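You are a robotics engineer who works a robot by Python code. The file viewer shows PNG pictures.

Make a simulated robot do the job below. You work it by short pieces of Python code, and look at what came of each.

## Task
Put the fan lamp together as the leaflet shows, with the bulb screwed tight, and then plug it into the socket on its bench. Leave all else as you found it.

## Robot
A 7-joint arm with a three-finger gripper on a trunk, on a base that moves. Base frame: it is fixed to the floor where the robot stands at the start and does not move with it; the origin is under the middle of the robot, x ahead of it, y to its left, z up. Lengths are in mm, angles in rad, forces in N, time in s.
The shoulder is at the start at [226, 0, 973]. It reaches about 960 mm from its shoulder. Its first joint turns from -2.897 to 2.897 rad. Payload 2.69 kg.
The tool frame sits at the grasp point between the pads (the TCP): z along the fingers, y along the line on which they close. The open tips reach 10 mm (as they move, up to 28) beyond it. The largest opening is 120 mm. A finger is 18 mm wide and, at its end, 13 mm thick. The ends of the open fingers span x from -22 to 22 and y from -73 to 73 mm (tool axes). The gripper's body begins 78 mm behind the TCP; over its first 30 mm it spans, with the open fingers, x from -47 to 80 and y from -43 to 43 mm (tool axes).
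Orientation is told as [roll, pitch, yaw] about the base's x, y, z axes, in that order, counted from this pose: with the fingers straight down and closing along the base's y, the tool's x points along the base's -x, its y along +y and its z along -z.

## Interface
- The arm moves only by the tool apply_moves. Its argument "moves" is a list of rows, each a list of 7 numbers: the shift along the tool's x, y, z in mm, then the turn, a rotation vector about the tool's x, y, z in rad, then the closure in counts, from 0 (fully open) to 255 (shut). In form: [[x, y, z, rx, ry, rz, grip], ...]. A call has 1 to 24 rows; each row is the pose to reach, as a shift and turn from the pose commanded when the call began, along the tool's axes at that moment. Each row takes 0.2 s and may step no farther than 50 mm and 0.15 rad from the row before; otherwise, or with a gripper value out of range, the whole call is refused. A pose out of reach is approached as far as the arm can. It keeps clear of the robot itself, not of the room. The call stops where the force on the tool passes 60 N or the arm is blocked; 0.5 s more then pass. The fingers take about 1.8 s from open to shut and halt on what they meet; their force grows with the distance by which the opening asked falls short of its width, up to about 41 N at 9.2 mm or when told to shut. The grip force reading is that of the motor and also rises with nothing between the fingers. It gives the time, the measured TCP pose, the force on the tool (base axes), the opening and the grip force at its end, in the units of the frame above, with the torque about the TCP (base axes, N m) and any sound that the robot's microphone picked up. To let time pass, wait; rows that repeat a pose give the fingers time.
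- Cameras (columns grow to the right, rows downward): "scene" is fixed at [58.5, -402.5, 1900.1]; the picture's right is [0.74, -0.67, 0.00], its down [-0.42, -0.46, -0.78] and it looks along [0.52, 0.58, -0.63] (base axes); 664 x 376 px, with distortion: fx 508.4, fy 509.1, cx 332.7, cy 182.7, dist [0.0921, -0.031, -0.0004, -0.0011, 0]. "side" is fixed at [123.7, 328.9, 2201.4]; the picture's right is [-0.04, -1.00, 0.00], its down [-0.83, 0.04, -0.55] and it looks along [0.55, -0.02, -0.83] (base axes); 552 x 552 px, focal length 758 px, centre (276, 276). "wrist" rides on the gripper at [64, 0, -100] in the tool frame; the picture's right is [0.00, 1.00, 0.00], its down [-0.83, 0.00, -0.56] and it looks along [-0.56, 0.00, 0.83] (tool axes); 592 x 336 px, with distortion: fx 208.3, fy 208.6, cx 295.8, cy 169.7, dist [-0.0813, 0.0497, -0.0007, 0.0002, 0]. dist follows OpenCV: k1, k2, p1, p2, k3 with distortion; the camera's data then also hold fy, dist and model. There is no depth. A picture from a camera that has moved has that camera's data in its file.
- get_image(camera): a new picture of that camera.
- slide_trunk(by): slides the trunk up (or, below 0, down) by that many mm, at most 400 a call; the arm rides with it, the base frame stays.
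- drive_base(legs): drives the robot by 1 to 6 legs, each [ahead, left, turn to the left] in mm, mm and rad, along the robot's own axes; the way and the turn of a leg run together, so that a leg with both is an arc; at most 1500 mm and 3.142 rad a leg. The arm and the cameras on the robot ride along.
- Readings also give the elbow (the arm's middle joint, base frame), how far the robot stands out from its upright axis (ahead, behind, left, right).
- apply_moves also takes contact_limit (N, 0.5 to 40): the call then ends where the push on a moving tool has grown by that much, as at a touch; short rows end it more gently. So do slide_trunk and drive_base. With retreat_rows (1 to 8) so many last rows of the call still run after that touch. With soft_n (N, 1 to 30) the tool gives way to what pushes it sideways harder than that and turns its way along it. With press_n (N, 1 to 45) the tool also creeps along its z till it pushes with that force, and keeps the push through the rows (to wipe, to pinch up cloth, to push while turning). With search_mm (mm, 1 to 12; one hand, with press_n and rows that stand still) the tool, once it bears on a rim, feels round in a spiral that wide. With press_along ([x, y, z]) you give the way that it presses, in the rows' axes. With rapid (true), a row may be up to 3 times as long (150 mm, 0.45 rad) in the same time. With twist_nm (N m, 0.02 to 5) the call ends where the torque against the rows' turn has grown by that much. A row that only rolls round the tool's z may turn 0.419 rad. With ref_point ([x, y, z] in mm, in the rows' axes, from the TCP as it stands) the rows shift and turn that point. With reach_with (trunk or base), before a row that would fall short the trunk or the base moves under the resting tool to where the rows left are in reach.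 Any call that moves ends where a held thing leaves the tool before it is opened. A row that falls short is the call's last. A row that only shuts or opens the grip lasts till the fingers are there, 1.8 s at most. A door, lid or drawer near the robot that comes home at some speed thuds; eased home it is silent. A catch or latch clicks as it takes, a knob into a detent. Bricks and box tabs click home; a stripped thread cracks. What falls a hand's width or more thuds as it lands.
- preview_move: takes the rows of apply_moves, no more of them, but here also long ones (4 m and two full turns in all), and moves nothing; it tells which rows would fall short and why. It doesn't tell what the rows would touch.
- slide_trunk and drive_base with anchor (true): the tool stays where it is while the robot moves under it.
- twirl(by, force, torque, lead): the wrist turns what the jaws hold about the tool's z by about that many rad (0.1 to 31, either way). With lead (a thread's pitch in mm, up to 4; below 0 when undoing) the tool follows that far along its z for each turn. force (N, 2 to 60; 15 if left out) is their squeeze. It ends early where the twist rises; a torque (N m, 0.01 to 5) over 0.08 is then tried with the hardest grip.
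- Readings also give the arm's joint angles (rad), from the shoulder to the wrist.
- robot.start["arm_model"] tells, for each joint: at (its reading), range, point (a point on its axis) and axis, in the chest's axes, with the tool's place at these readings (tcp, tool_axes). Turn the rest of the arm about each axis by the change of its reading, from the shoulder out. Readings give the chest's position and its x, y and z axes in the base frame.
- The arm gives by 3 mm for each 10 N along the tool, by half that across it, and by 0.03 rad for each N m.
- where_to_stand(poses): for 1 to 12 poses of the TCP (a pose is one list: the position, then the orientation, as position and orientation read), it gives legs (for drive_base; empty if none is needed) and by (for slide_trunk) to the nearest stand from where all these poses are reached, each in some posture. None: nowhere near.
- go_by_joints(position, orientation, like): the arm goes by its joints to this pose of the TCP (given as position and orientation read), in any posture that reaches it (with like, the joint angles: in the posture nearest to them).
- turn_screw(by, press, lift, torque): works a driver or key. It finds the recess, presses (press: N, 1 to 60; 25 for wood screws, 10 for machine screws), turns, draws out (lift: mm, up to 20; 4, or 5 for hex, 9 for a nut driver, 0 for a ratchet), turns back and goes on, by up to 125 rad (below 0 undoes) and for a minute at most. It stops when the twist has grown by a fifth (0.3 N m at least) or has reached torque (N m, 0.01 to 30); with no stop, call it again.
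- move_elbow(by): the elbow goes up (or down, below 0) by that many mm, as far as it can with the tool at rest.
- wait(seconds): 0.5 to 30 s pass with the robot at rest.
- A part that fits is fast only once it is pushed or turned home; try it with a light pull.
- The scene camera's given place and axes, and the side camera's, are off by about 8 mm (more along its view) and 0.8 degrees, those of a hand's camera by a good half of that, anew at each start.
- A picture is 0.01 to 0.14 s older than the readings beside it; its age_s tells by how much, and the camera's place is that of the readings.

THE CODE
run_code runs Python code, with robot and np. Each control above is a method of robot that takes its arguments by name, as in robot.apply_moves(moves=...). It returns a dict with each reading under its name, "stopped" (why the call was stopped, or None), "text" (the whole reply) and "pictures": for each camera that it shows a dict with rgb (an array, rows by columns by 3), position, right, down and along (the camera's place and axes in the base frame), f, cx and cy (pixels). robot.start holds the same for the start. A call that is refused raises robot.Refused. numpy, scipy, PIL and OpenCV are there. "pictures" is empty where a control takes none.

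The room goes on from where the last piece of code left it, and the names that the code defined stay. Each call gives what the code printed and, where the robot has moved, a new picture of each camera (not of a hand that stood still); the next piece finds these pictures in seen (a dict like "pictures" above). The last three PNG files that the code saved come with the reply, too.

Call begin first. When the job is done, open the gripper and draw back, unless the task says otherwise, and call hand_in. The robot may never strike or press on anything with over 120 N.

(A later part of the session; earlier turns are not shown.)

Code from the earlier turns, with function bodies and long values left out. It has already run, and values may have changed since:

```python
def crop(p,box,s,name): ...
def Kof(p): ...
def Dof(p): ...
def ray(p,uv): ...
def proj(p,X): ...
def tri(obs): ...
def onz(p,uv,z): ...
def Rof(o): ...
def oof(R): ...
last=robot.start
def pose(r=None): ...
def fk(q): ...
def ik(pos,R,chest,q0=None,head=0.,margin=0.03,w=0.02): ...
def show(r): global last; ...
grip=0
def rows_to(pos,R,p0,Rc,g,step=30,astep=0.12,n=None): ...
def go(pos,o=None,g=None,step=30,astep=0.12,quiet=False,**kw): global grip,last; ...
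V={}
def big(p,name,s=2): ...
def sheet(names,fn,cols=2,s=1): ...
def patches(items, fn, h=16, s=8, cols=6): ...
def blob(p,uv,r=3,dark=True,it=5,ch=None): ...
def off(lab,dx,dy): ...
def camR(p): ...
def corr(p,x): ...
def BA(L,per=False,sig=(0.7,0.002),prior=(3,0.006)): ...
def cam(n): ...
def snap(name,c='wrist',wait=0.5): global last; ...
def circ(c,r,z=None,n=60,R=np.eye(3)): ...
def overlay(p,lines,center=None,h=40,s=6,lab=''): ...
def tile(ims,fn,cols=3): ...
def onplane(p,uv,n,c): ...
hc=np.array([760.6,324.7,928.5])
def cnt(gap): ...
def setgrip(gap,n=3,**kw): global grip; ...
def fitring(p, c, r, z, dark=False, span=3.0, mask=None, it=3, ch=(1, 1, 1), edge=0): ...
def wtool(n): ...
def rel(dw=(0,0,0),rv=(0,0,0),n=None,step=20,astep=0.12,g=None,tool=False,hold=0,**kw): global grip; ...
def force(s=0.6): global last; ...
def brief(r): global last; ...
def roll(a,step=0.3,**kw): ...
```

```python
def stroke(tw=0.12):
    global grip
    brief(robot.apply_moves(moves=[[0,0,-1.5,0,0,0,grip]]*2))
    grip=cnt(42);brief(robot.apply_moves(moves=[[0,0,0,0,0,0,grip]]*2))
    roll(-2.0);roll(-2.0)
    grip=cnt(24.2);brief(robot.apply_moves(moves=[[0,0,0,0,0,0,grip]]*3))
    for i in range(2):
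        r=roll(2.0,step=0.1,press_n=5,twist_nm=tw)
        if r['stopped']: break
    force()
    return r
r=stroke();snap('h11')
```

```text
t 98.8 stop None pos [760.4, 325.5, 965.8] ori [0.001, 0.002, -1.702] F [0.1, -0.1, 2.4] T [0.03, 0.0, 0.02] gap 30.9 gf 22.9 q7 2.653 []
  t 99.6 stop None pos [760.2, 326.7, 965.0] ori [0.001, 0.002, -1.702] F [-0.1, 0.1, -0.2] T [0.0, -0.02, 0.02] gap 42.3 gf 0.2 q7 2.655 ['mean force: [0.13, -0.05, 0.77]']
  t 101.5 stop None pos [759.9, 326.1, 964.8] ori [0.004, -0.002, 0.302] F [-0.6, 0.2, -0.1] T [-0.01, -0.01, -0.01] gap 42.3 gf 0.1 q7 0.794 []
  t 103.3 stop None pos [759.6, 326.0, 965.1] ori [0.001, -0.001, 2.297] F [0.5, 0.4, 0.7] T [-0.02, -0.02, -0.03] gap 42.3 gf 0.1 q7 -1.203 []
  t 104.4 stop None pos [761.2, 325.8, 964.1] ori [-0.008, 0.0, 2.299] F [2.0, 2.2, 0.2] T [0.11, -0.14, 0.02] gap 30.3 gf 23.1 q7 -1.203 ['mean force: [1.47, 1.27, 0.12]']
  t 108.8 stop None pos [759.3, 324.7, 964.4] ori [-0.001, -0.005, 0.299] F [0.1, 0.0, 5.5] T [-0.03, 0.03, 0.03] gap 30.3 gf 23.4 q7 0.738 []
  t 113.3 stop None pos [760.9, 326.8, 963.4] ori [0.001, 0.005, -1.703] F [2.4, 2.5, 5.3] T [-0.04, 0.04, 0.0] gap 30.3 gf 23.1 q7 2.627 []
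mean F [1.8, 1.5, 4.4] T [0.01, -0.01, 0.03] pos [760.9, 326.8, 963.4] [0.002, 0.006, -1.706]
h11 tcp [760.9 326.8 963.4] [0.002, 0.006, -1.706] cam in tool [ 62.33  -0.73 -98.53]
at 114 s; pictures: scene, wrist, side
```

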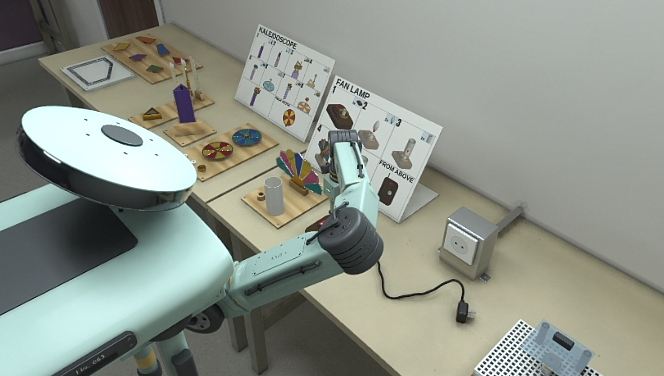

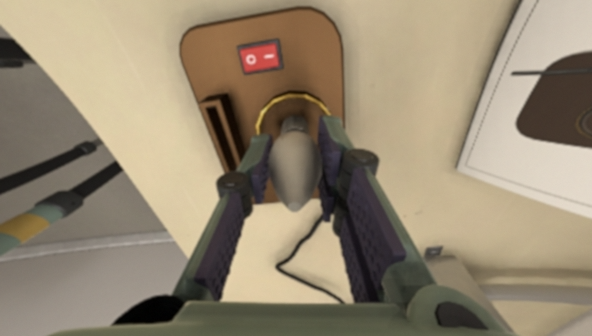

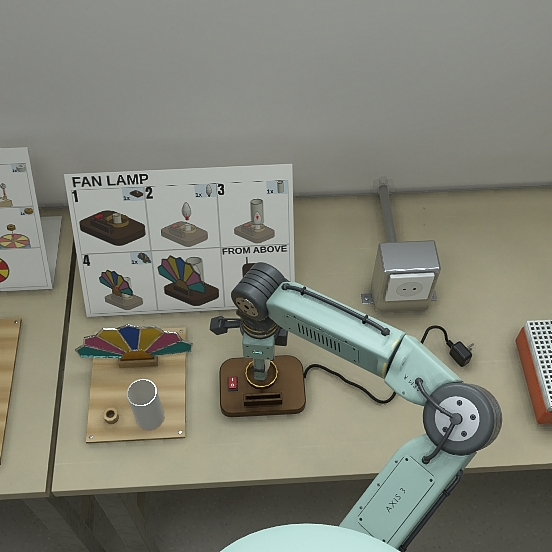

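```python
def stroke(tw=0.12,dxy=(0,0)):
    global grip
    brief(robot.apply_moves(moves=[[0,0,-1.5,0,0,0,grip]]*2))
    grip=cnt(42);brief(robot.apply_moves(moves=[[0,0,0,0,0,0,grip]]*2))
    d=pose()[1].T@np.array([*dxy,2.0]);brief(robot.apply_moves(moves=[[*map(float,d),0,0,0,grip]]*2))
    roll(-2.0);roll(-2.0)
    grip=cnt(24.2);brief(robot.apply_moves(moves=[[0,0,0,0,0,0,grip]]*3))
    for i in range(2):
        r=roll(2.0,step=0.1,press_n=5,twist_nm=tw)
        if r['stopped']: break
    force()
    return r
r=stroke(dxy=(0.3,0.3));snap('h12')
```

```text
t 115.0 stop None pos [760.9, 326.8, 963.4] ori [0.002, 0.006, -1.706] F [1.5, 0.9, 1.7] T [0.0, 0.06, -0.02] gap 30.3 gf 23.1 q7 2.656 []
  t 115.8 stop None pos [760.9, 325.6, 962.1] ori [0.0, 0.004, -1.706] F [0.3, 0.2, 0.8] T [0.01, 0.0, 0.01] gap 41.9 gf 0.1 q7 2.656 ['mean force: [1.01, 0.72, 0.88]']
  t 116.4 stop None pos [759.9, 325.5, 965.4] ori [0.0, 0.004, -1.706] F [0.5, 0.3, -0.4] T [0.0, -0.03, 0.03] gap 41.9 gf 0.1 q7 2.669 []
  t 118.3 stop None pos [760.3, 326.3, 966.0] ori [0.004, -0.001, 0.304] F [0.1, -0.1, 0.1] T [0.0, 0.01, -0.04] gap 41.9 gf 0.1 q7 0.785 []
  t 120.1 stop None pos [759.6, 326.2, 963.0] ori [0.001, -0.003, 2.298] F [1.0, -1.1, 0.1] T [-0.03, 0.0, 0.01] gap 41.9 gf 0.0 q7 -1.208 []
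  t 121.2 stop None pos [761.1, 326.0, 965.5] ori [0.001, -0.003, 2.3] F [0.4, 1.5, 0.5] T [0.01, 0.02, 0.03] gap 30.4 gf 22.8 q7 -1.208 ['mean force: [0.77, 0.08, 0.13]']
  t 125.6 stop None pos [760.5, 325.1, 963.2] ori [0.003, -0.004, 0.297] F [0.6, 0.6, 3.7] T [-0.04, -0.02, -0.01] gap 30.4 gf 23.1 q7 0.728 []
  t 130.0 stop None pos [760.0, 326.8, 964.1] ori [0.004, 0.003, -1.706] F [1.6, 0.3, 5.2] T [-0.01, 0.0, 0.04] gap 30.4 gf 23.2 q7 2.634 []
mean F [0.7, 0.1, 3.8] T [0.01, 0.02, 0.01] pos [760.0, 326.8, 964.0] [0.006, 0.001, -1.706]
h12 tcp [760.  326.8 964. ] [0.006, 0.001, -1.706] cam in tool [ 62.72   0.96 -99.33]
at 131 s; pictures: scene, wrist, side
```

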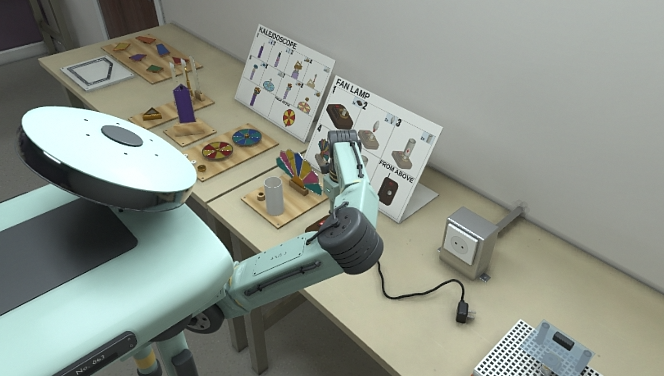

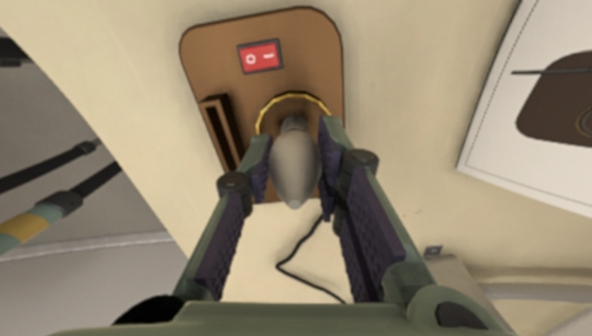

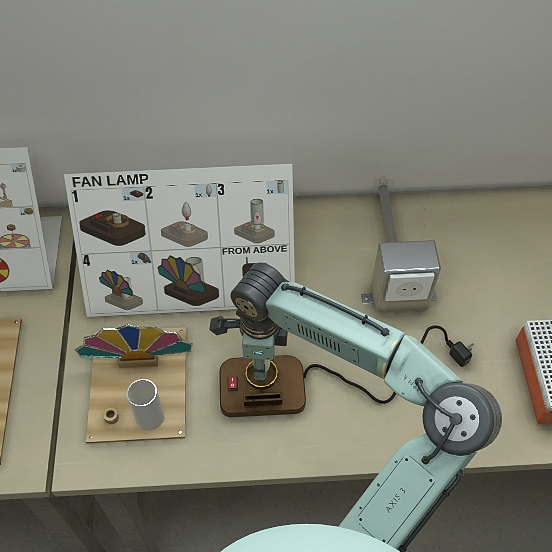

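```python
r=stroke();snap('h13')
tile([overlay(wtool(k),[np.array([[0,0,0.]])],center=np.array([295,150.]),h=65,s=3,lab=k) for k in('h6','h10','h11','h12','h13')],'a.png')
```

```text
t 131.5 stop None pos [760.0, 326.8, 964.0] ori [0.004, 0.001, -1.706] F [-1.1, -0.1, 1.9] T [0.04, -0.04, 0.03] gap 30.4 gf 23.6 q7 2.66 []
  t 132.6 stop None pos [760.2, 326.6, 963.9] ori [-0.002, 0.007, -1.707] F [0.6, -0.6, 0.3] T [0.0, 0.02, 0.01] gap 42.2 gf 0.0 q7 2.655 ['mean force: [0.28, -0.03, 0.55]']
  t 133.1 stop None pos [760.2, 325.2, 962.8] ori [-0.002, 0.007, -1.707] F [-0.1, 0.4, -0.4] T [0.0, 0.01, -0.03] gap 42.2 gf 0.0 q7 2.667 []
  t 135.0 stop None pos [760.8, 325.5, 964.9] ori [0.004, 0.0, 0.3] F [0.9, 0.6, -1.0] T [0.0, -0.01, 0.04] gap 42.2 gf 0.2 q7 0.791 []
  t 136.9 stop None pos [760.6, 324.9, 965.1] ori [-0.003, -0.004, 2.298] F [0.0, -0.6, 0.5] T [0.01, 0.02, -0.01] gap 42.2 gf 0.0 q7 -1.211 []
  t 138.0 stop None pos [760.9, 325.0, 965.0] ori [-0.001, -0.004, 2.299] F [0.9, -0.4, 0.2] T [0.03, 0.03, 0.0] gap 30.8 gf 23.1 q7 -1.211 ['mean force: [0.52, 0.38, -0.07]']
  t 142.5 stop None pos [759.7, 326.5, 964.0] ori [-0.002, 0.001, 0.298] F [-1.1, -2.0, 5.6] T [-0.03, 0.04, 0.01] gap 30.8 gf 23.9 q7 0.724 []
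  t 147.3 stop stopped in row 20: the torque grew by the amount asked; the commanded pose is now the measured one pos [759.4, 326.1, 964.0] ori [0.0, 0.003, -1.695] F [-0.7, 1.0, 0.1] T [-0.03, -0.02, -0.1] gap 30.8 gf 22.7 q7 2.621 []
mean F [0.1, -0.6, 0.2] T [0.0, 0.0, -0.13] pos [759.4, 326.1, 963.9] [0.0, 0.001, -1.695]
h13 tcp [759.4 326.1 963.9] [0.0, 0.001, -1.693] cam in tool [ 63.21   0.31 -98.14]
at 148 s; pictures: scene, wrist, side, a.png
```

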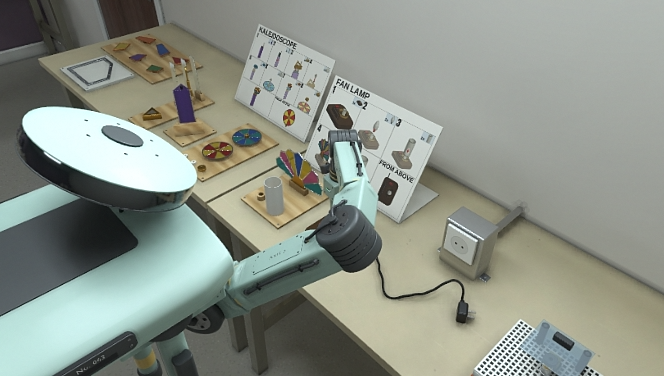

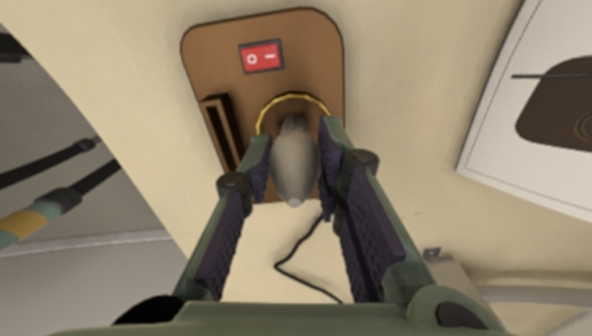

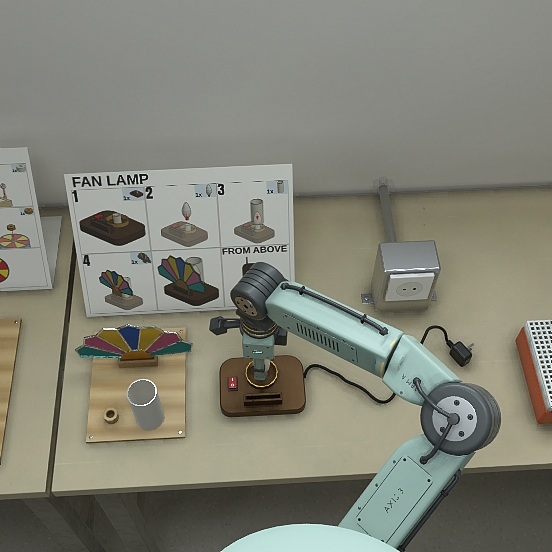

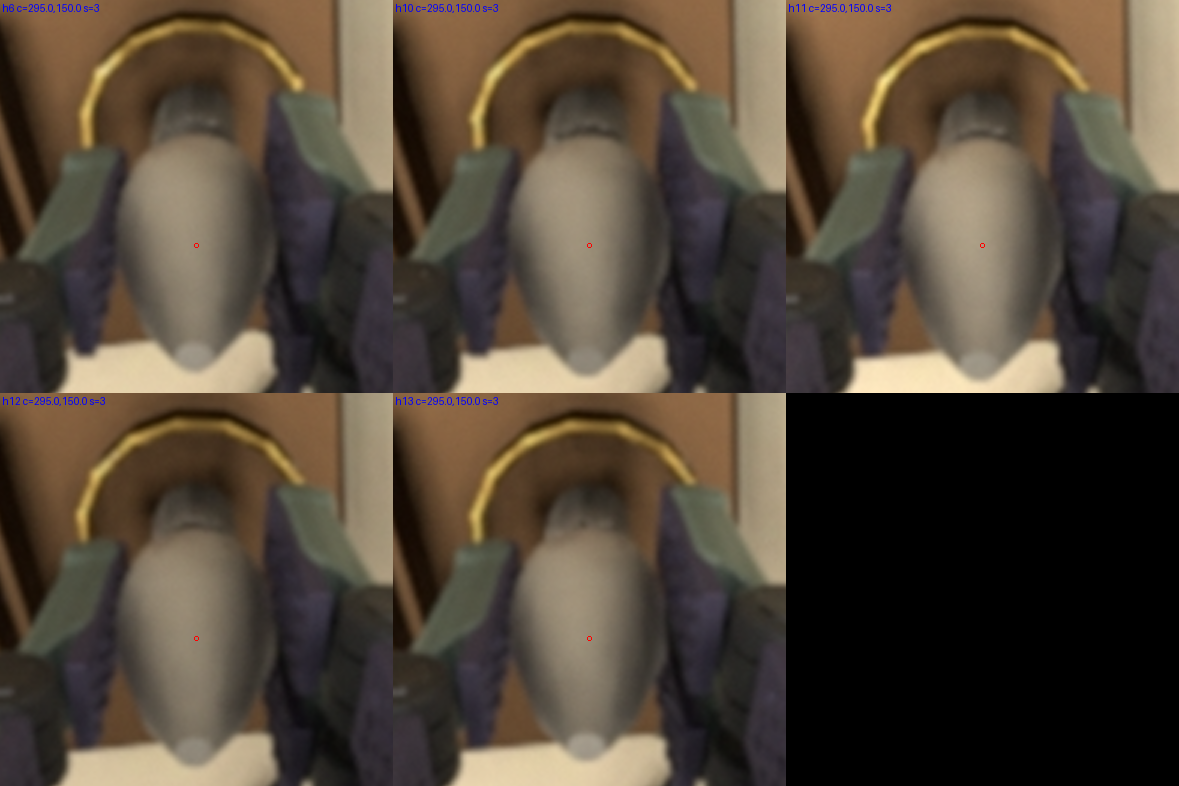

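```python
def meanT(n=4):
    global last
    Ts=[];Fs=[]
    for i in range(n):
        last=robot.wait(seconds=0.5);Ts.append(last['ft_torque']);Fs.append(last['force'])
    return np.mean(Ts,0),np.mean(Fs,0)
snap('s0','side',0)
for i in range(8):
    r=robot.apply_moves(moves=[[0,0,0,0,0,0.015,grip]]*2,press_n=6);last=r
    T_,F_=meanT(2)
    print(i,r['stopped'],'yaw',last['orientation'][2],'q7',last['joint angles'][6],'T',T_,'F',F_,[l for l in r['text'].split('\n') if 'sound' in l])
    if T_[2]>0.22: break
snap('s1','side',0);snap('h14')
tile([overlay(V[k],[np.array([hc])],center=np.array([262,385.]),h=50,s=6,lab=k) for k in('s0','s1')],'a.png')
```

```text
0 None yaw -1.698 q7 2.637 T [-0.03  0.03  0.11] F [-0.1  -1.3   6.45] []
1 None yaw -1.711 q7 2.649 T [-0.01  0.04  0.12] F [ 1.25 -0.8   6.65] []
2 None yaw -1.724 q7 2.662 T [-0.01  0.01  0.13] F [ 0.9  -0.95  6.15] []
3 None yaw -1.742 q7 2.679 T [0.01 0.04 0.12] F [ 1.3 -0.7  7.1] []
4 None yaw -1.755 q7 2.688 T [-0.06 -0.11  0.14] F [ 0.25 -0.4   3.95] []
5 None yaw -1.775 q7 2.709 T [-0.04  0.04  0.11] F [ 0.2  -1.3   6.85] []
6 None yaw -1.785 q7 2.724 T [-0.07 -0.14  0.13] F [-0.45  0.15  3.4 ] []
7 None yaw -1.8 q7 2.738 T [ 0.01 -0.01  0.13] F [ 1.   -0.05  6.65] []
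h14 tcp [759.5 326.1 963.8] [0.002, 0.004, -1.801] cam in tool [ 64.74   0.42 -98.04]
at 162 s; pictures: scene, wrist, side, a.png
```

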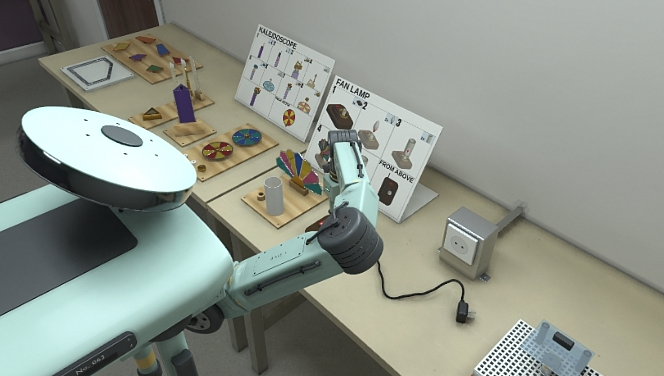

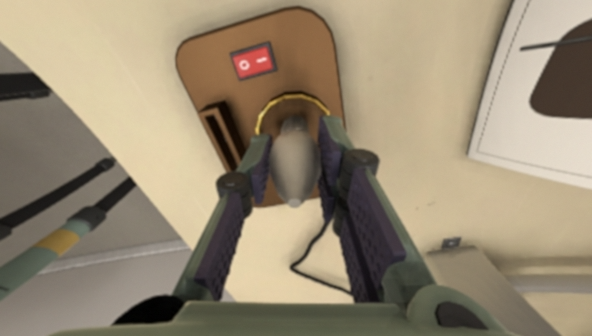

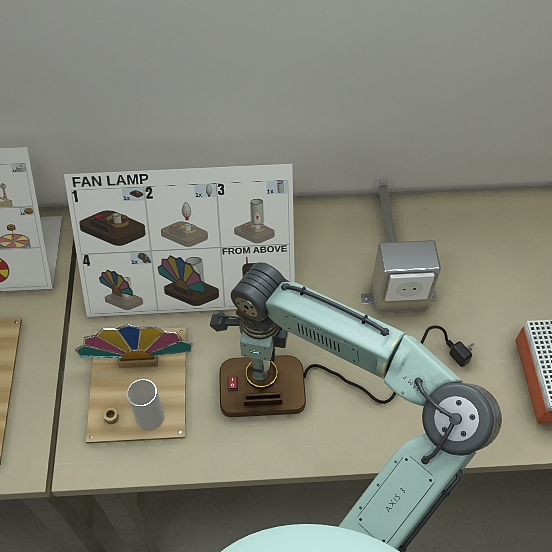

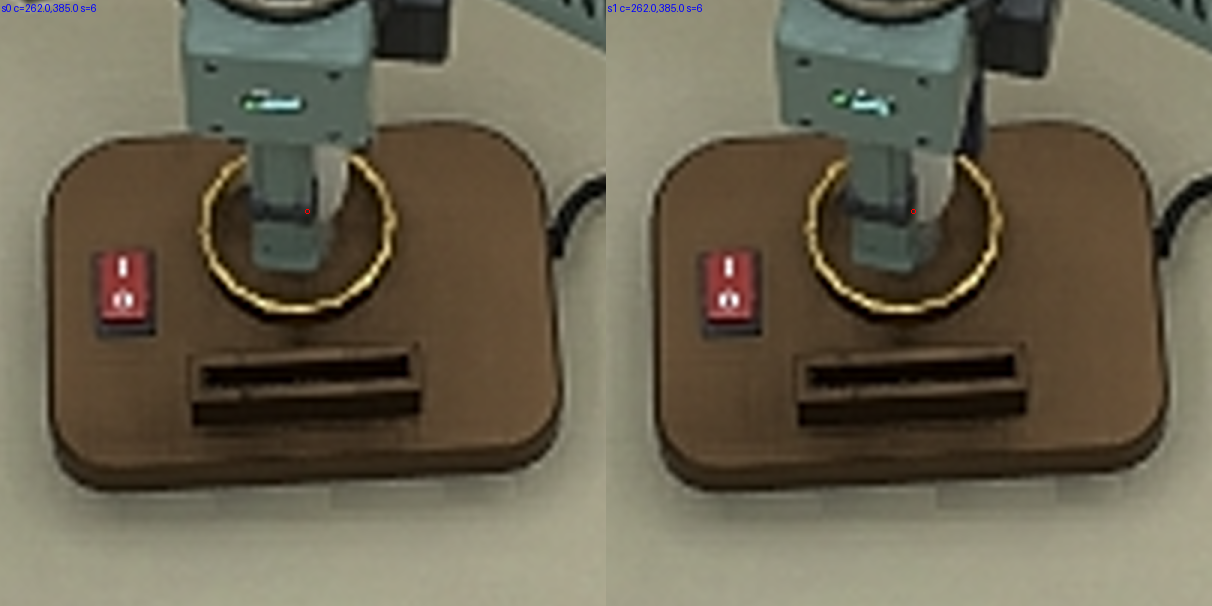

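```python
brief(robot.apply_moves(moves=[[0,0,-1.5,0,0,-0.003,grip]]*2))
grip=cnt(42);brief(robot.apply_moves(moves=[[0,0,0,0,0,0,grip]]*2))
roll(-2.2)
grip=cnt(24.2);brief(robot.apply_moves(moves=[[0,0,0,0,0,0,grip]]*3))
for i in range(12):
    r=robot.apply_moves(moves=[[0,0,0,0,0,0.02,grip],[0,0,0,0,0,0.04,grip],[0,0,0,0,0,0.04,grip]],press_n=6);last=r
    T_,F_=meanT(2)
    print(i,r['stopped'],'yaw',last['orientation'][2],'q7',last['joint angles'][6],'T',T_,'F',F_,last['finger_gap'],[l for l in r['text'].split('\n') if 'sound' in l])
    if T_[2]>0.2: break
snap('s1','side',0);snap('h15')
tile([overlay(V[k],[np.array([hc])],center=np.array([262,385.]),h=50,s=6,lab=k) for k in('s0','s1')],'a.png')
```

```text
t 162.4 stop None pos [759.5, 326.1, 963.8] ori [0.002, 0.004, -1.801] F [-1.9, 0.9, 1.4] T [0.0, -0.05, 0.08] gap 30.8 gf 23.3 q7 2.751 []
  t 163.6 stop None pos [761.8, 326.4, 962.2] ori [0.001, 0.006, -1.81] F [-0.1, 0.5, 0.2] T [0.01, -0.01, -0.01] gap 41.3 gf 0.2 q7 2.759 ['mean force: [-0.86, 0.63, 0.82]']
  t 165.7 stop None pos [761.3, 325.3, 962.3] ori [0.005, 0.001, 0.394] F [-0.4, 1.4, 0.7] T [-0.01, -0.04, 0.01] gap 41.3 gf 0.1 q7 0.695 []
  t 166.8 stop None pos [759.3, 325.9, 963.5] ori [0.002, 0.0, 0.393] F [-0.2, -4.2, 0.4] T [0.1, 0.02, 0.0] gap 30.8 gf 23.3 q7 0.695 ['mean force: [0.09, -2.21, 0.32]']
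0 None yaw 0.367 q7 0.723 T [-0.1  -0.01  0.34] F [ 1.  -4.7  7.3] 30.8 []
h15 tcp [759.6 326.1 963.4] [-0.006, -0.003, 0.367] cam in tool [ 62.48  -2.81 -98.27]
at 169 s; pictures: scene, wrist, side, a.png
```

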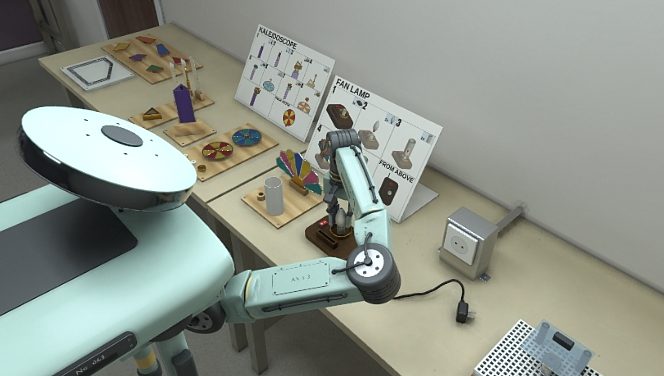

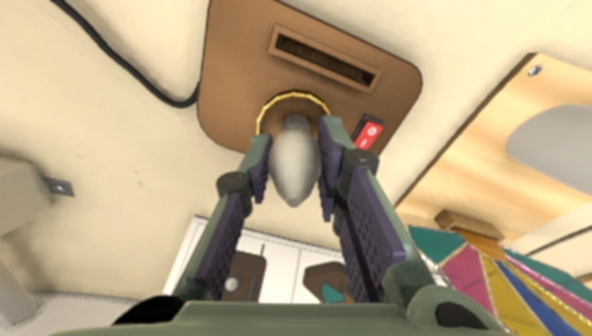

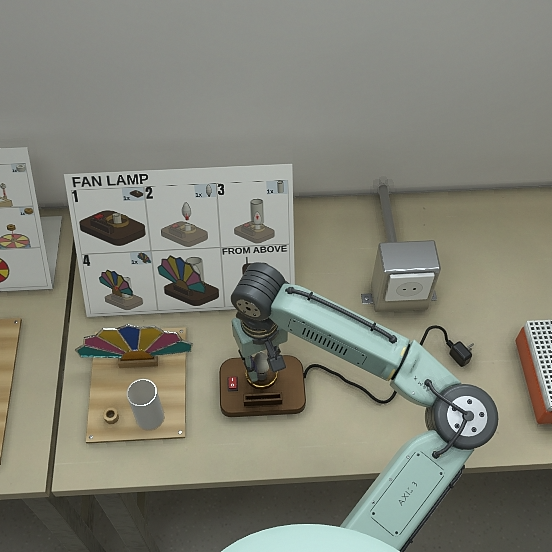

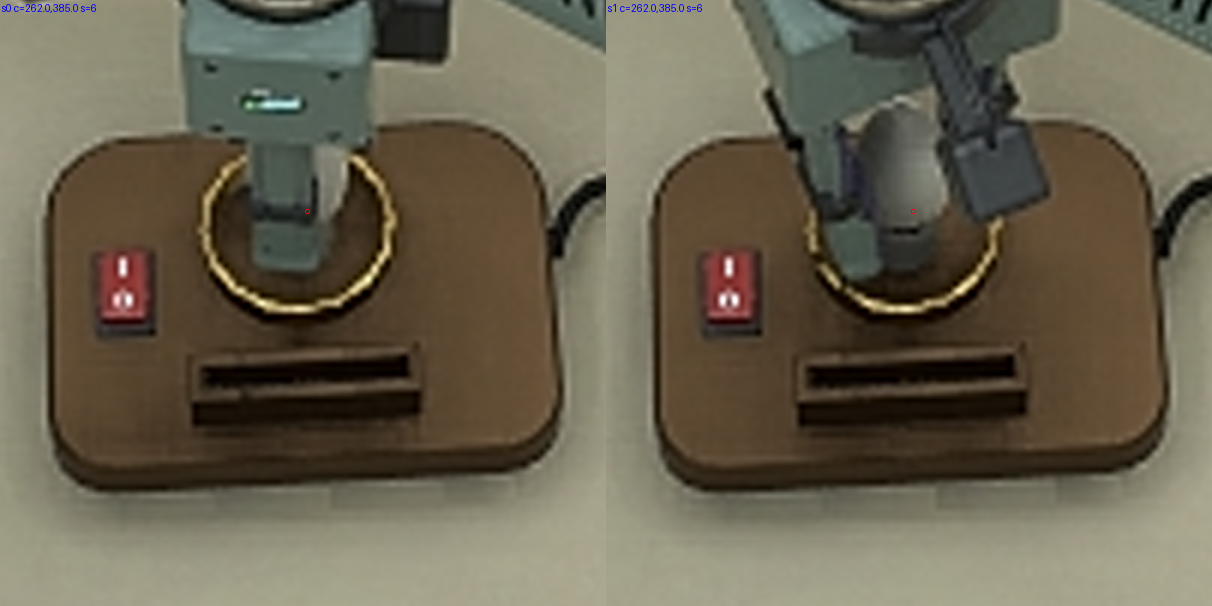

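```python
print(meanT(2))
brief(robot.apply_moves(moves=[[0,0,-1.5,0,0,-0.006,grip]]*2))
grip=cnt(56);brief(robot.apply_moves(moves=[[0,0,0,0,0,0,grip]]*2))
rel([0,0,85],step=15,contact_limit=5)
go([700,326,1050],[0,0,0],g=cnt(90),quiet=True)
snap('l1');snap('s1','side',0);snap('c','scene',0)
tile([overlay(V['s1'],[np.array([hc])],center=np.array([262,375.]),h=50,s=6),overlay(V['c'],[np.array([hc])],h=37,s=8)],'a.png')
big(V['l1'],'b.png')
```

```text
(array([-0.09, -0.01,  0.33]), array([ 1.6 , -4.55,  7.25]))
  t 170.6 stop None pos [759.6, 326.1, 963.4] ori [-0.006, -0.002, 0.363] F [0.7, -4.3, 2.5] T [-0.08, -0.06, 0.29] gap 30.8 gf 23.3 q7 0.724 []
  t 172.0 stop None pos [759.6, 325.9, 963.5] ori [-0.006, -0.002, 0.365] F [0.4, 0.2, -0.6] T [0.0, -0.04, 0.02] gap 56.5 gf 0.0 q7 0.723 ['mean force: [0.06, -0.2, 0.03]']
t 175.8 stop None pos [760.4, 325.4, 1046.0] ori [0.003, 0.004, 0.366] F [-0.7, 0.0, -1.1] T [-0.01, 0.0, 0.0] gap 56.5 gf 0.0
   q [0.874, 1.925, -1.176, 1.791, 2.025, -1.85, 0.689] elbow [564.9, 44.0, 1168.9] chest [225.2, 278.1, 1030.5]
   >> joints allow a turn about the tool's z of: [2.443, -3.665]
l1 tcp [ 698.7  326.9 1051.6] [-0.001, -0.005, -0.006] cam in tool [ 64.5   -1.89 -98.52]
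at 178 s; pictures: scene, wrist, side, a.png, b.png
```

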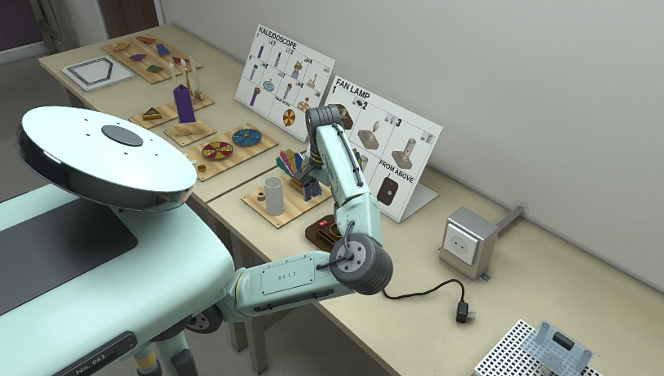

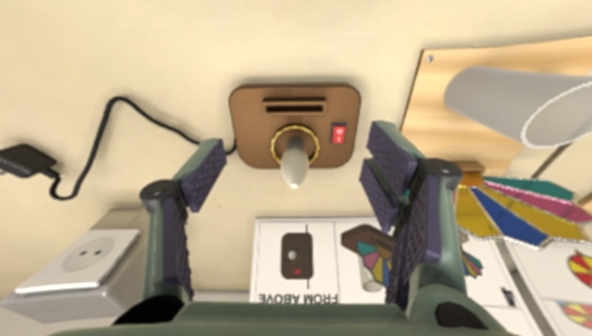

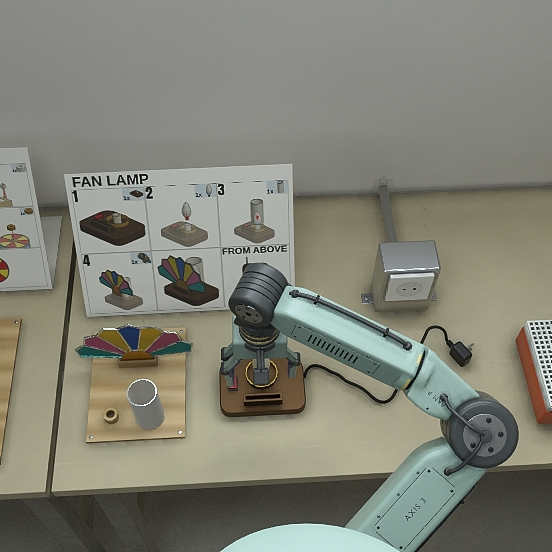

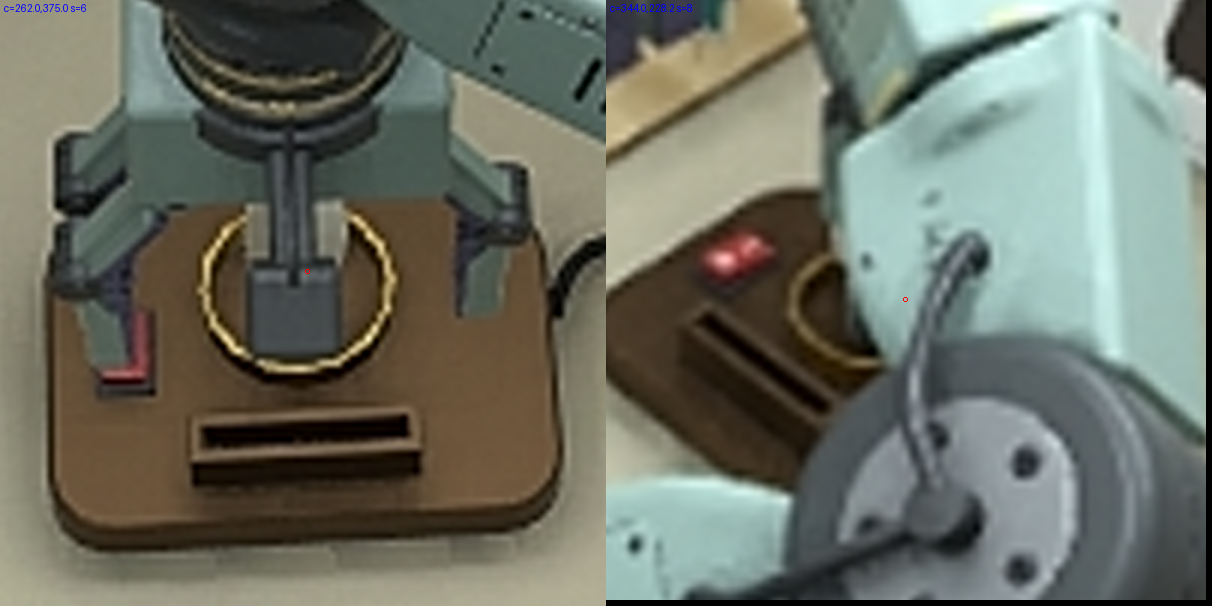

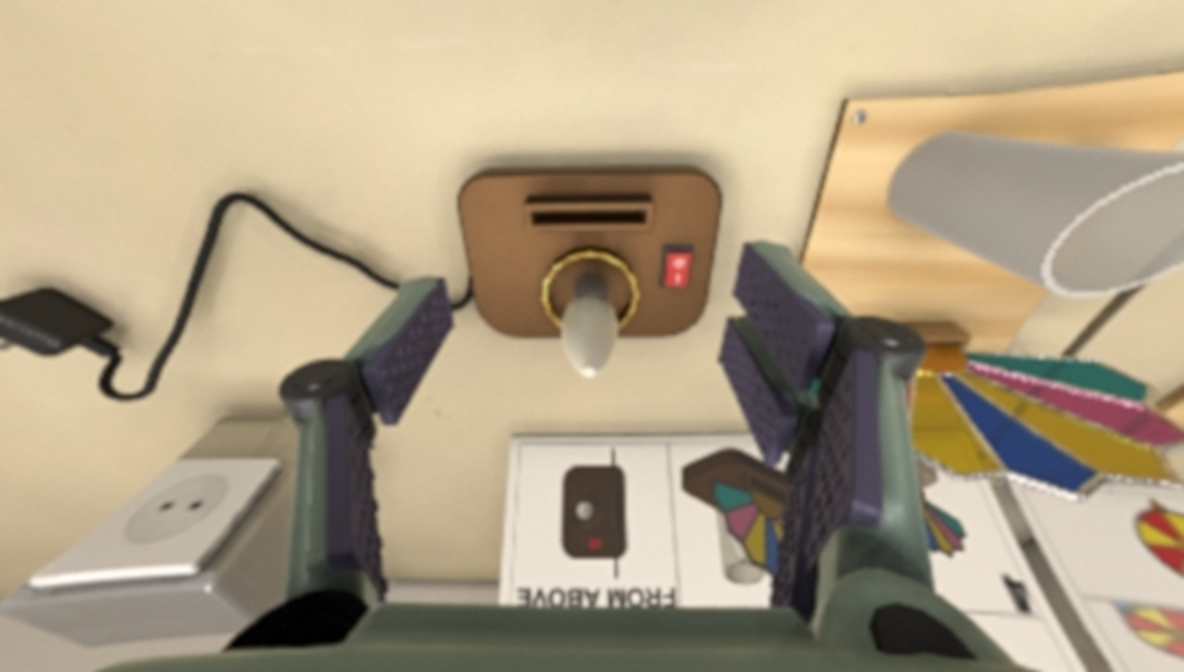

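```python
for n in('h6','h10','h11','h12','h13','h15'):
    d=V[n]['tcp'][2]-914
    print(n,d,'ring',fitring(wtool(n),(-1,0),29,d,span=4,mask=lambda t:np.cos(t)>0.05,ch=(1,1,-1)))
go([690.5,533.5,1060],[0,0,0],quiet=True);snap('t1')
r=go([690.5,533.5,1025],[0,0,0],g=cnt(80));snap('t2')
for n in('t1','t2'):
    print(n,fitring(cam(n),(690.5,533.5),25,991,span=4), fitring(wtool(n),(0,0),25,V[n]['tcp'][2]-991,span=4))
ln=[circ([690.5,533.5,991],26),circ([690.5,533.5,889.5],26)]
tile([overlay(cam(k),ln,h=75,s=4,lab=k) for k in('t1','t2')],'a.png')
```

```text
h6 54.5 ring [-5.25  1.1  32.37  1.01]
h10 51.799999999999955 ring [-6.17  2.06 33.7   1.49]
h11 49.39999999999998 ring [-7.86  3.02 35.06  1.6 ]
h12 50.0 ring [-7.72  2.6  34.86  1.42]
h13 49.89999999999998 ring [-8.49  3.15 35.32  1.6 ]
h15 49.39999999999998 ring [-4.13  1.03 31.97  1.13]
t1 tcp [ 691.4  534.1 1058.3] [0.004, -0.002, 0.003] cam in tool [ 62.9   -0.61 -99.33]
t 180.8 stop None pos [690.7, 532.2, 1026.2] ori [-0.003, 0.005, 0.001] F [0.1, 0.0, -0.1] T [0.0, -0.02, -0.02] gap 80.3 gf 0.1
   q [0.387, 1.962, -1.257, 1.799, 2.035, -1.768, 1.52] elbow [640.9, 185.6, 1176.0] chest [225.4, 278.1, 1029.8]
   >> joints allow a turn about the tool's z of: [1.571, -4.538]
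t2 tcp [ 691.1  531.9 1026.4] [-0.003, 0.005, 0.001] cam in tool [ 64.3    0.57 -99.58]
t1 [692.61 532.62  25.23   0.25] [-0.26 -1.18 25.33  0.26]
t2 [692.14 533.91  25.24   0.21] [-1.89  1.35 25.36  0.19]
at 181 s; pictures: scene, wrist, side, a.png
```

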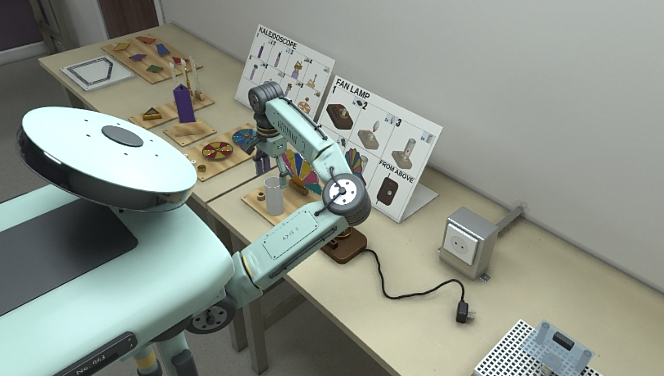

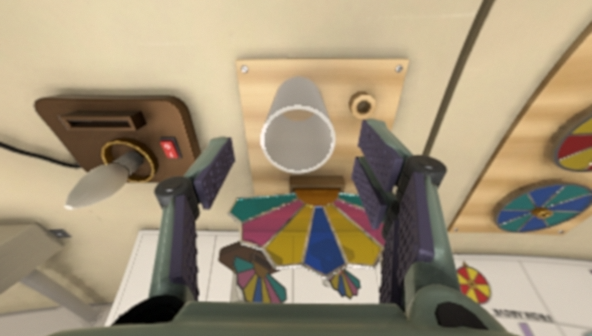

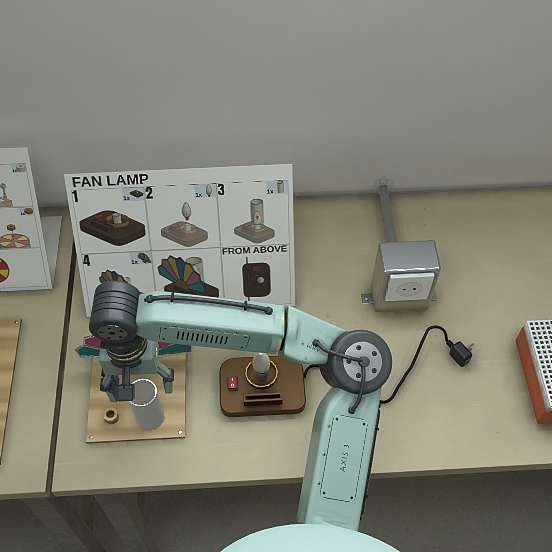

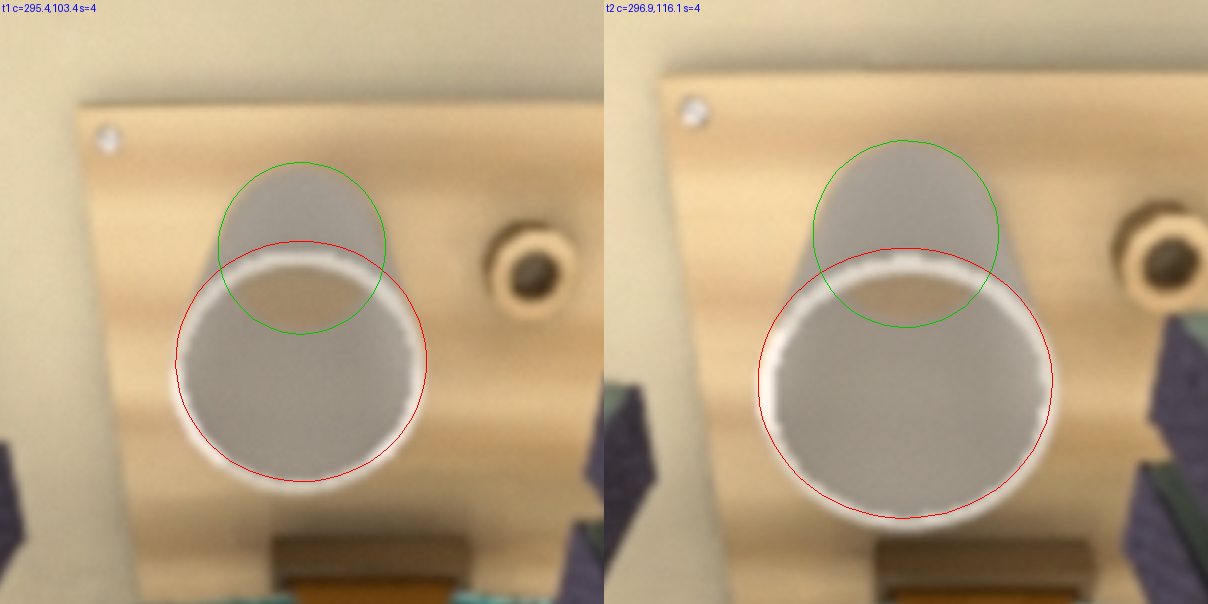

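```python
r=rel([0.5,1.3,-50],step=10,contact_limit=4);snap('t3')
print(fitring(wtool('t3'),(0,0),25,V['t3']['tcp'][2]-991,span=4))
setgrip(58);setgrip(47,4);snap('t4')
print(fitring(wtool('t4'),(0,0),25,V['t4']['tcp'][2]-991,span=4))
sheet(['t3','t4'],'a.png',cols=1,s=2)
```

```text
t 183.6 stop None pos [692.6, 534.5, 976.8] ori [-0.003, 0.005, 0.001] F [0.6, 0.1, -0.1] T [0.0, -0.01, 0.03] gap 80.3 gf 0.0
   q [0.394, 1.904, -1.332, 1.873, 1.967, -1.691, 1.541] elbow [650.5, 179.7, 1157.4] chest [226.1, 278.8, 1029.9]
   >> joints allow a turn about the tool's z of: [1.571, -4.538]
t3 tcp [692.7 534.5 977.3] [-0.003, 0.005, 0.001] cam in tool [ 65.89   0.17 -98.47]
[-1.96 -0.49 25.81  0.16]
t 185.3 stop None pos [692.7, 534.5, 977.3] ori [-0.003, 0.005, 0.001] F [0.4, 0.4, -0.1] T [-0.01, 0.02, 0.01] gap 57.0 gf 0.0
   q [0.394, 1.904, -1.33, 1.873, 1.967, -1.693, 1.541] elbow [650.5, 179.7, 1157.4] chest [226.0, 278.8, 1030.0]
   >> mean force: [0.11, -0.09, 0.33]
   >> joints allow a turn about the tool's z of: [1.571, -4.538]
t 186.7 stop None pos [691.4, 534.2, 977.3] ori [-0.003, 0.005, 0.001] F [-0.9, -0.4, 0.6] T [-0.02, 0.02, 0.0] gap 51.2 gf 13.9
   q [0.396, 1.904, -1.33, 1.873, 1.967, -1.693, 1.541] elbow [650.5, 179.7, 1157.4] chest [226.0, 278.8, 1030.0]
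   >> mean force: [-0.04, -0.27, 0.03]
   >> joints allow a turn about the tool's z of: [1.571, -4.538]
t4 tcp [691.4 534.2 977.3] [-0.003, 0.005, 0.001] cam in tool [ 64.59   0.47 -98.58]
[-1.93 -0.44 25.7   0.16]
at 187 s; pictures: scene, wrist, side, a.png
```

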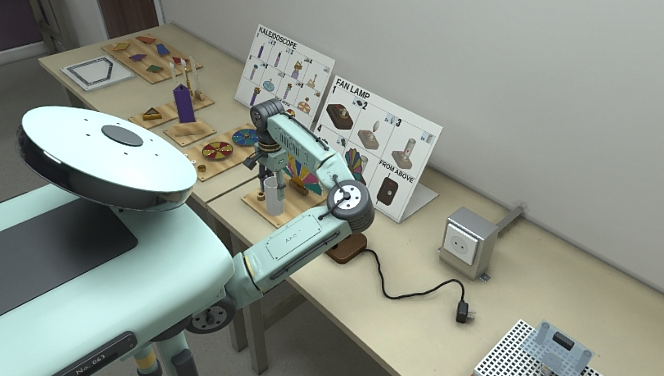

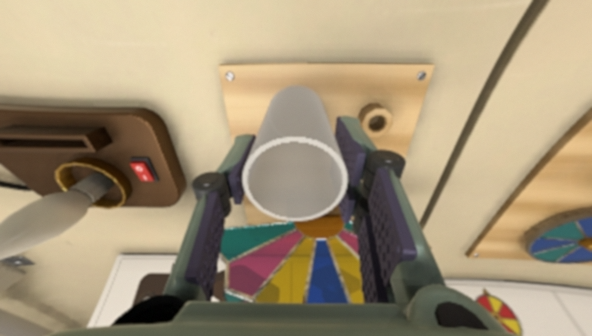

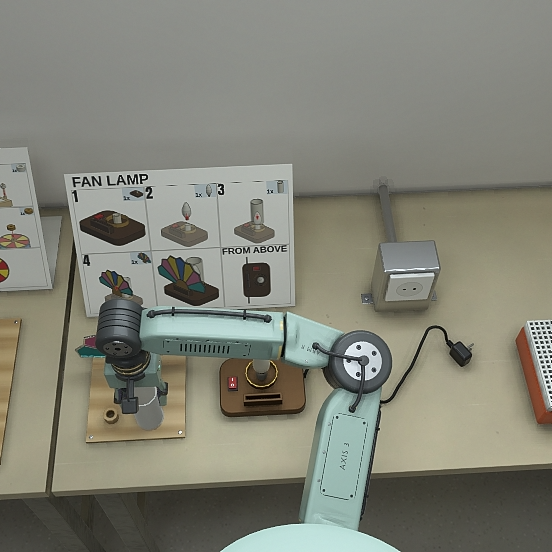

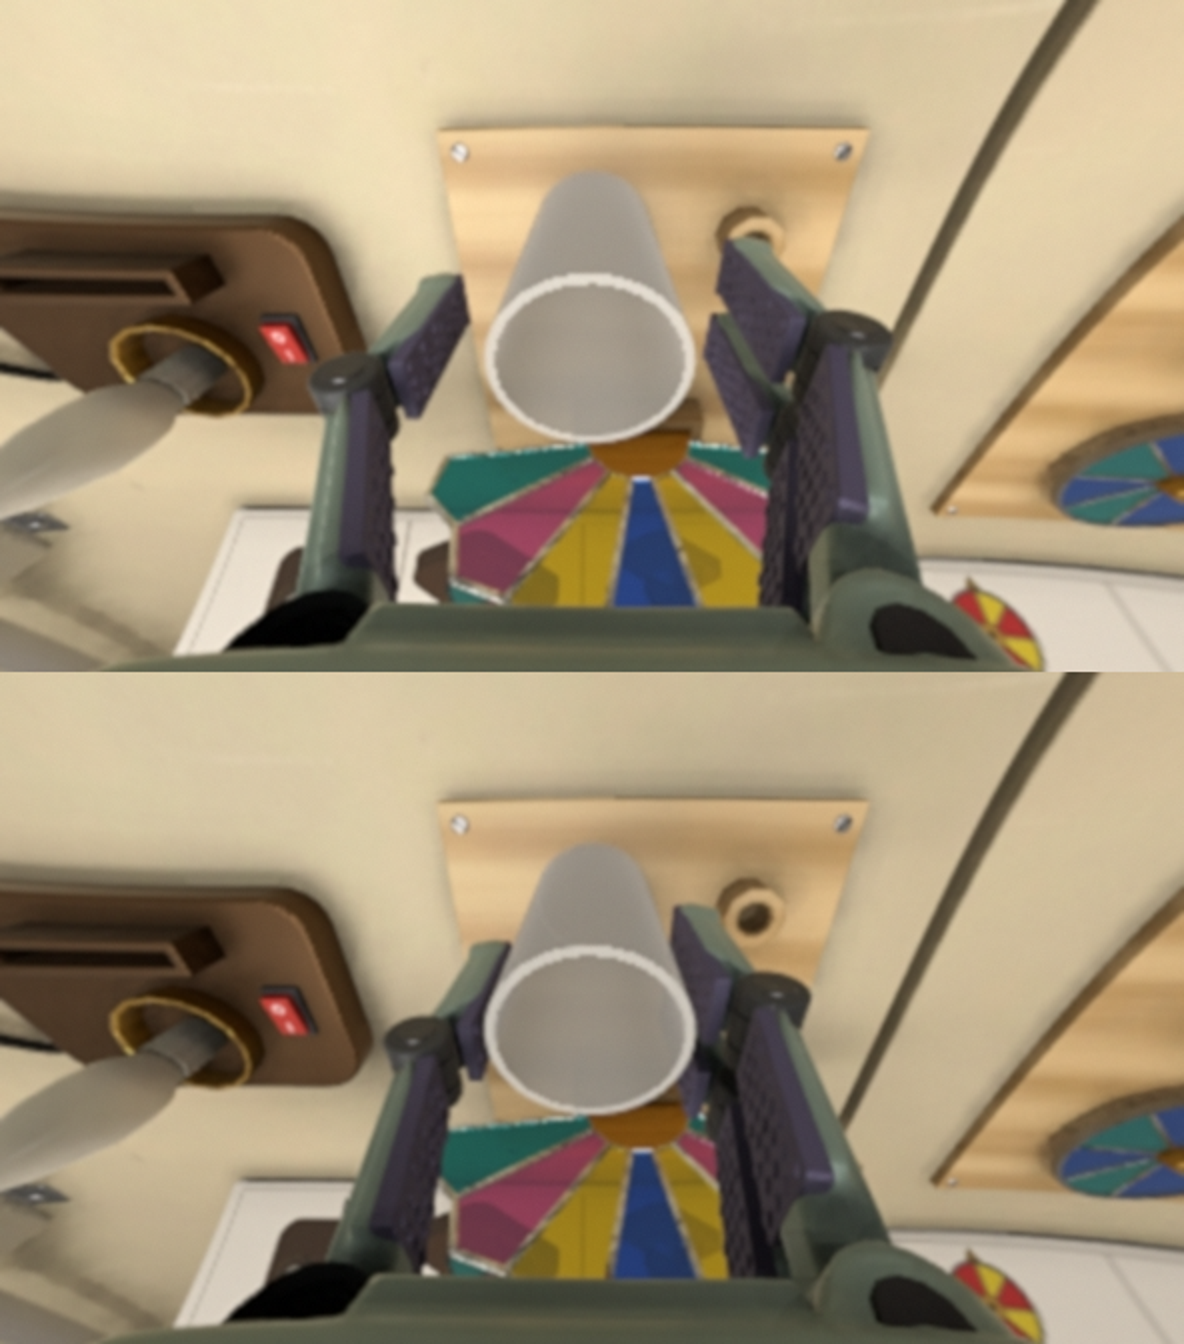

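```python
r=rel([0,0,20],step=5,contact_limit=6)
r=rel([0,0,115],step=20)
snap('t5')
r=go([760.3,325.9,1112],[-0.003,0.005,0],step=25);snap('t6');snap('s1','side',0);snap('c','scene',0)
print(fitring(wtool('t6'),(0,0),25,977.3-991,span=4))
big(V['t6'],'a.png')
```

```text
t 188.5 stop None pos [693.1, 533.8, 995.8] ori [-0.003, 0.005, 0.001] F [-0.5, 0.4, -0.7] T [-0.01, -0.03, 0.0] gap 51.2 gf 13.7
   q [0.391, 1.923, -1.3, 1.841, 1.991, -1.724, 1.531] elbow [647.0, 183.5, 1164.0] chest [226.1, 278.9, 1029.9]
   >> joints allow a turn about the tool's z of: [1.571, -4.538]
t 190.3 stop None pos [690.1, 534.2, 1112.8] ori [-0.003, 0.005, 0.001] F [0.5, 0.0, -1.0] T [0.03, 0.04, -0.04] gap 51.2 gf 13.3
   q [0.344, 2.068, -1.169, 1.62, 2.122, -1.901, 1.471] elbow [628.7, 204.4, 1216.6] chest [224.1, 278.2, 1030.8]
   >> joints allow a turn about the tool's z of: [1.571, -4.538]
t5 tcp [ 690.1  534.1 1112.6] [-0.003, 0.005, 0.001] cam in tool [ 63.99  -1.23 -97.88]
t 193.1 stop None pos [761.4, 325.5, 1110.8] ori [0.0, 0.005, -0.007] F [0.0, 0.0, -0.4] T [0.0, -0.04, 0.0] gap 51.2 gf 13.0
   q [0.81, 1.965, -1.075, 1.646, 2.049, -1.995, 1.049] elbow [573.9, 63.6, 1185.3] chest [225.8, 279.0, 1031.1]
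   >> joints allow a turn about the tool's z of: [1.92, -4.014]
t6 tcp [ 760.5  324.6 1111.3] [-0.002, 0.005, -0.007] cam in tool [ 63.49  -0.74 -98.68]
[-2.13 -0.35 25.87  0.4 ]
at 194 s; pictures: scene, wrist, side, a.png
```

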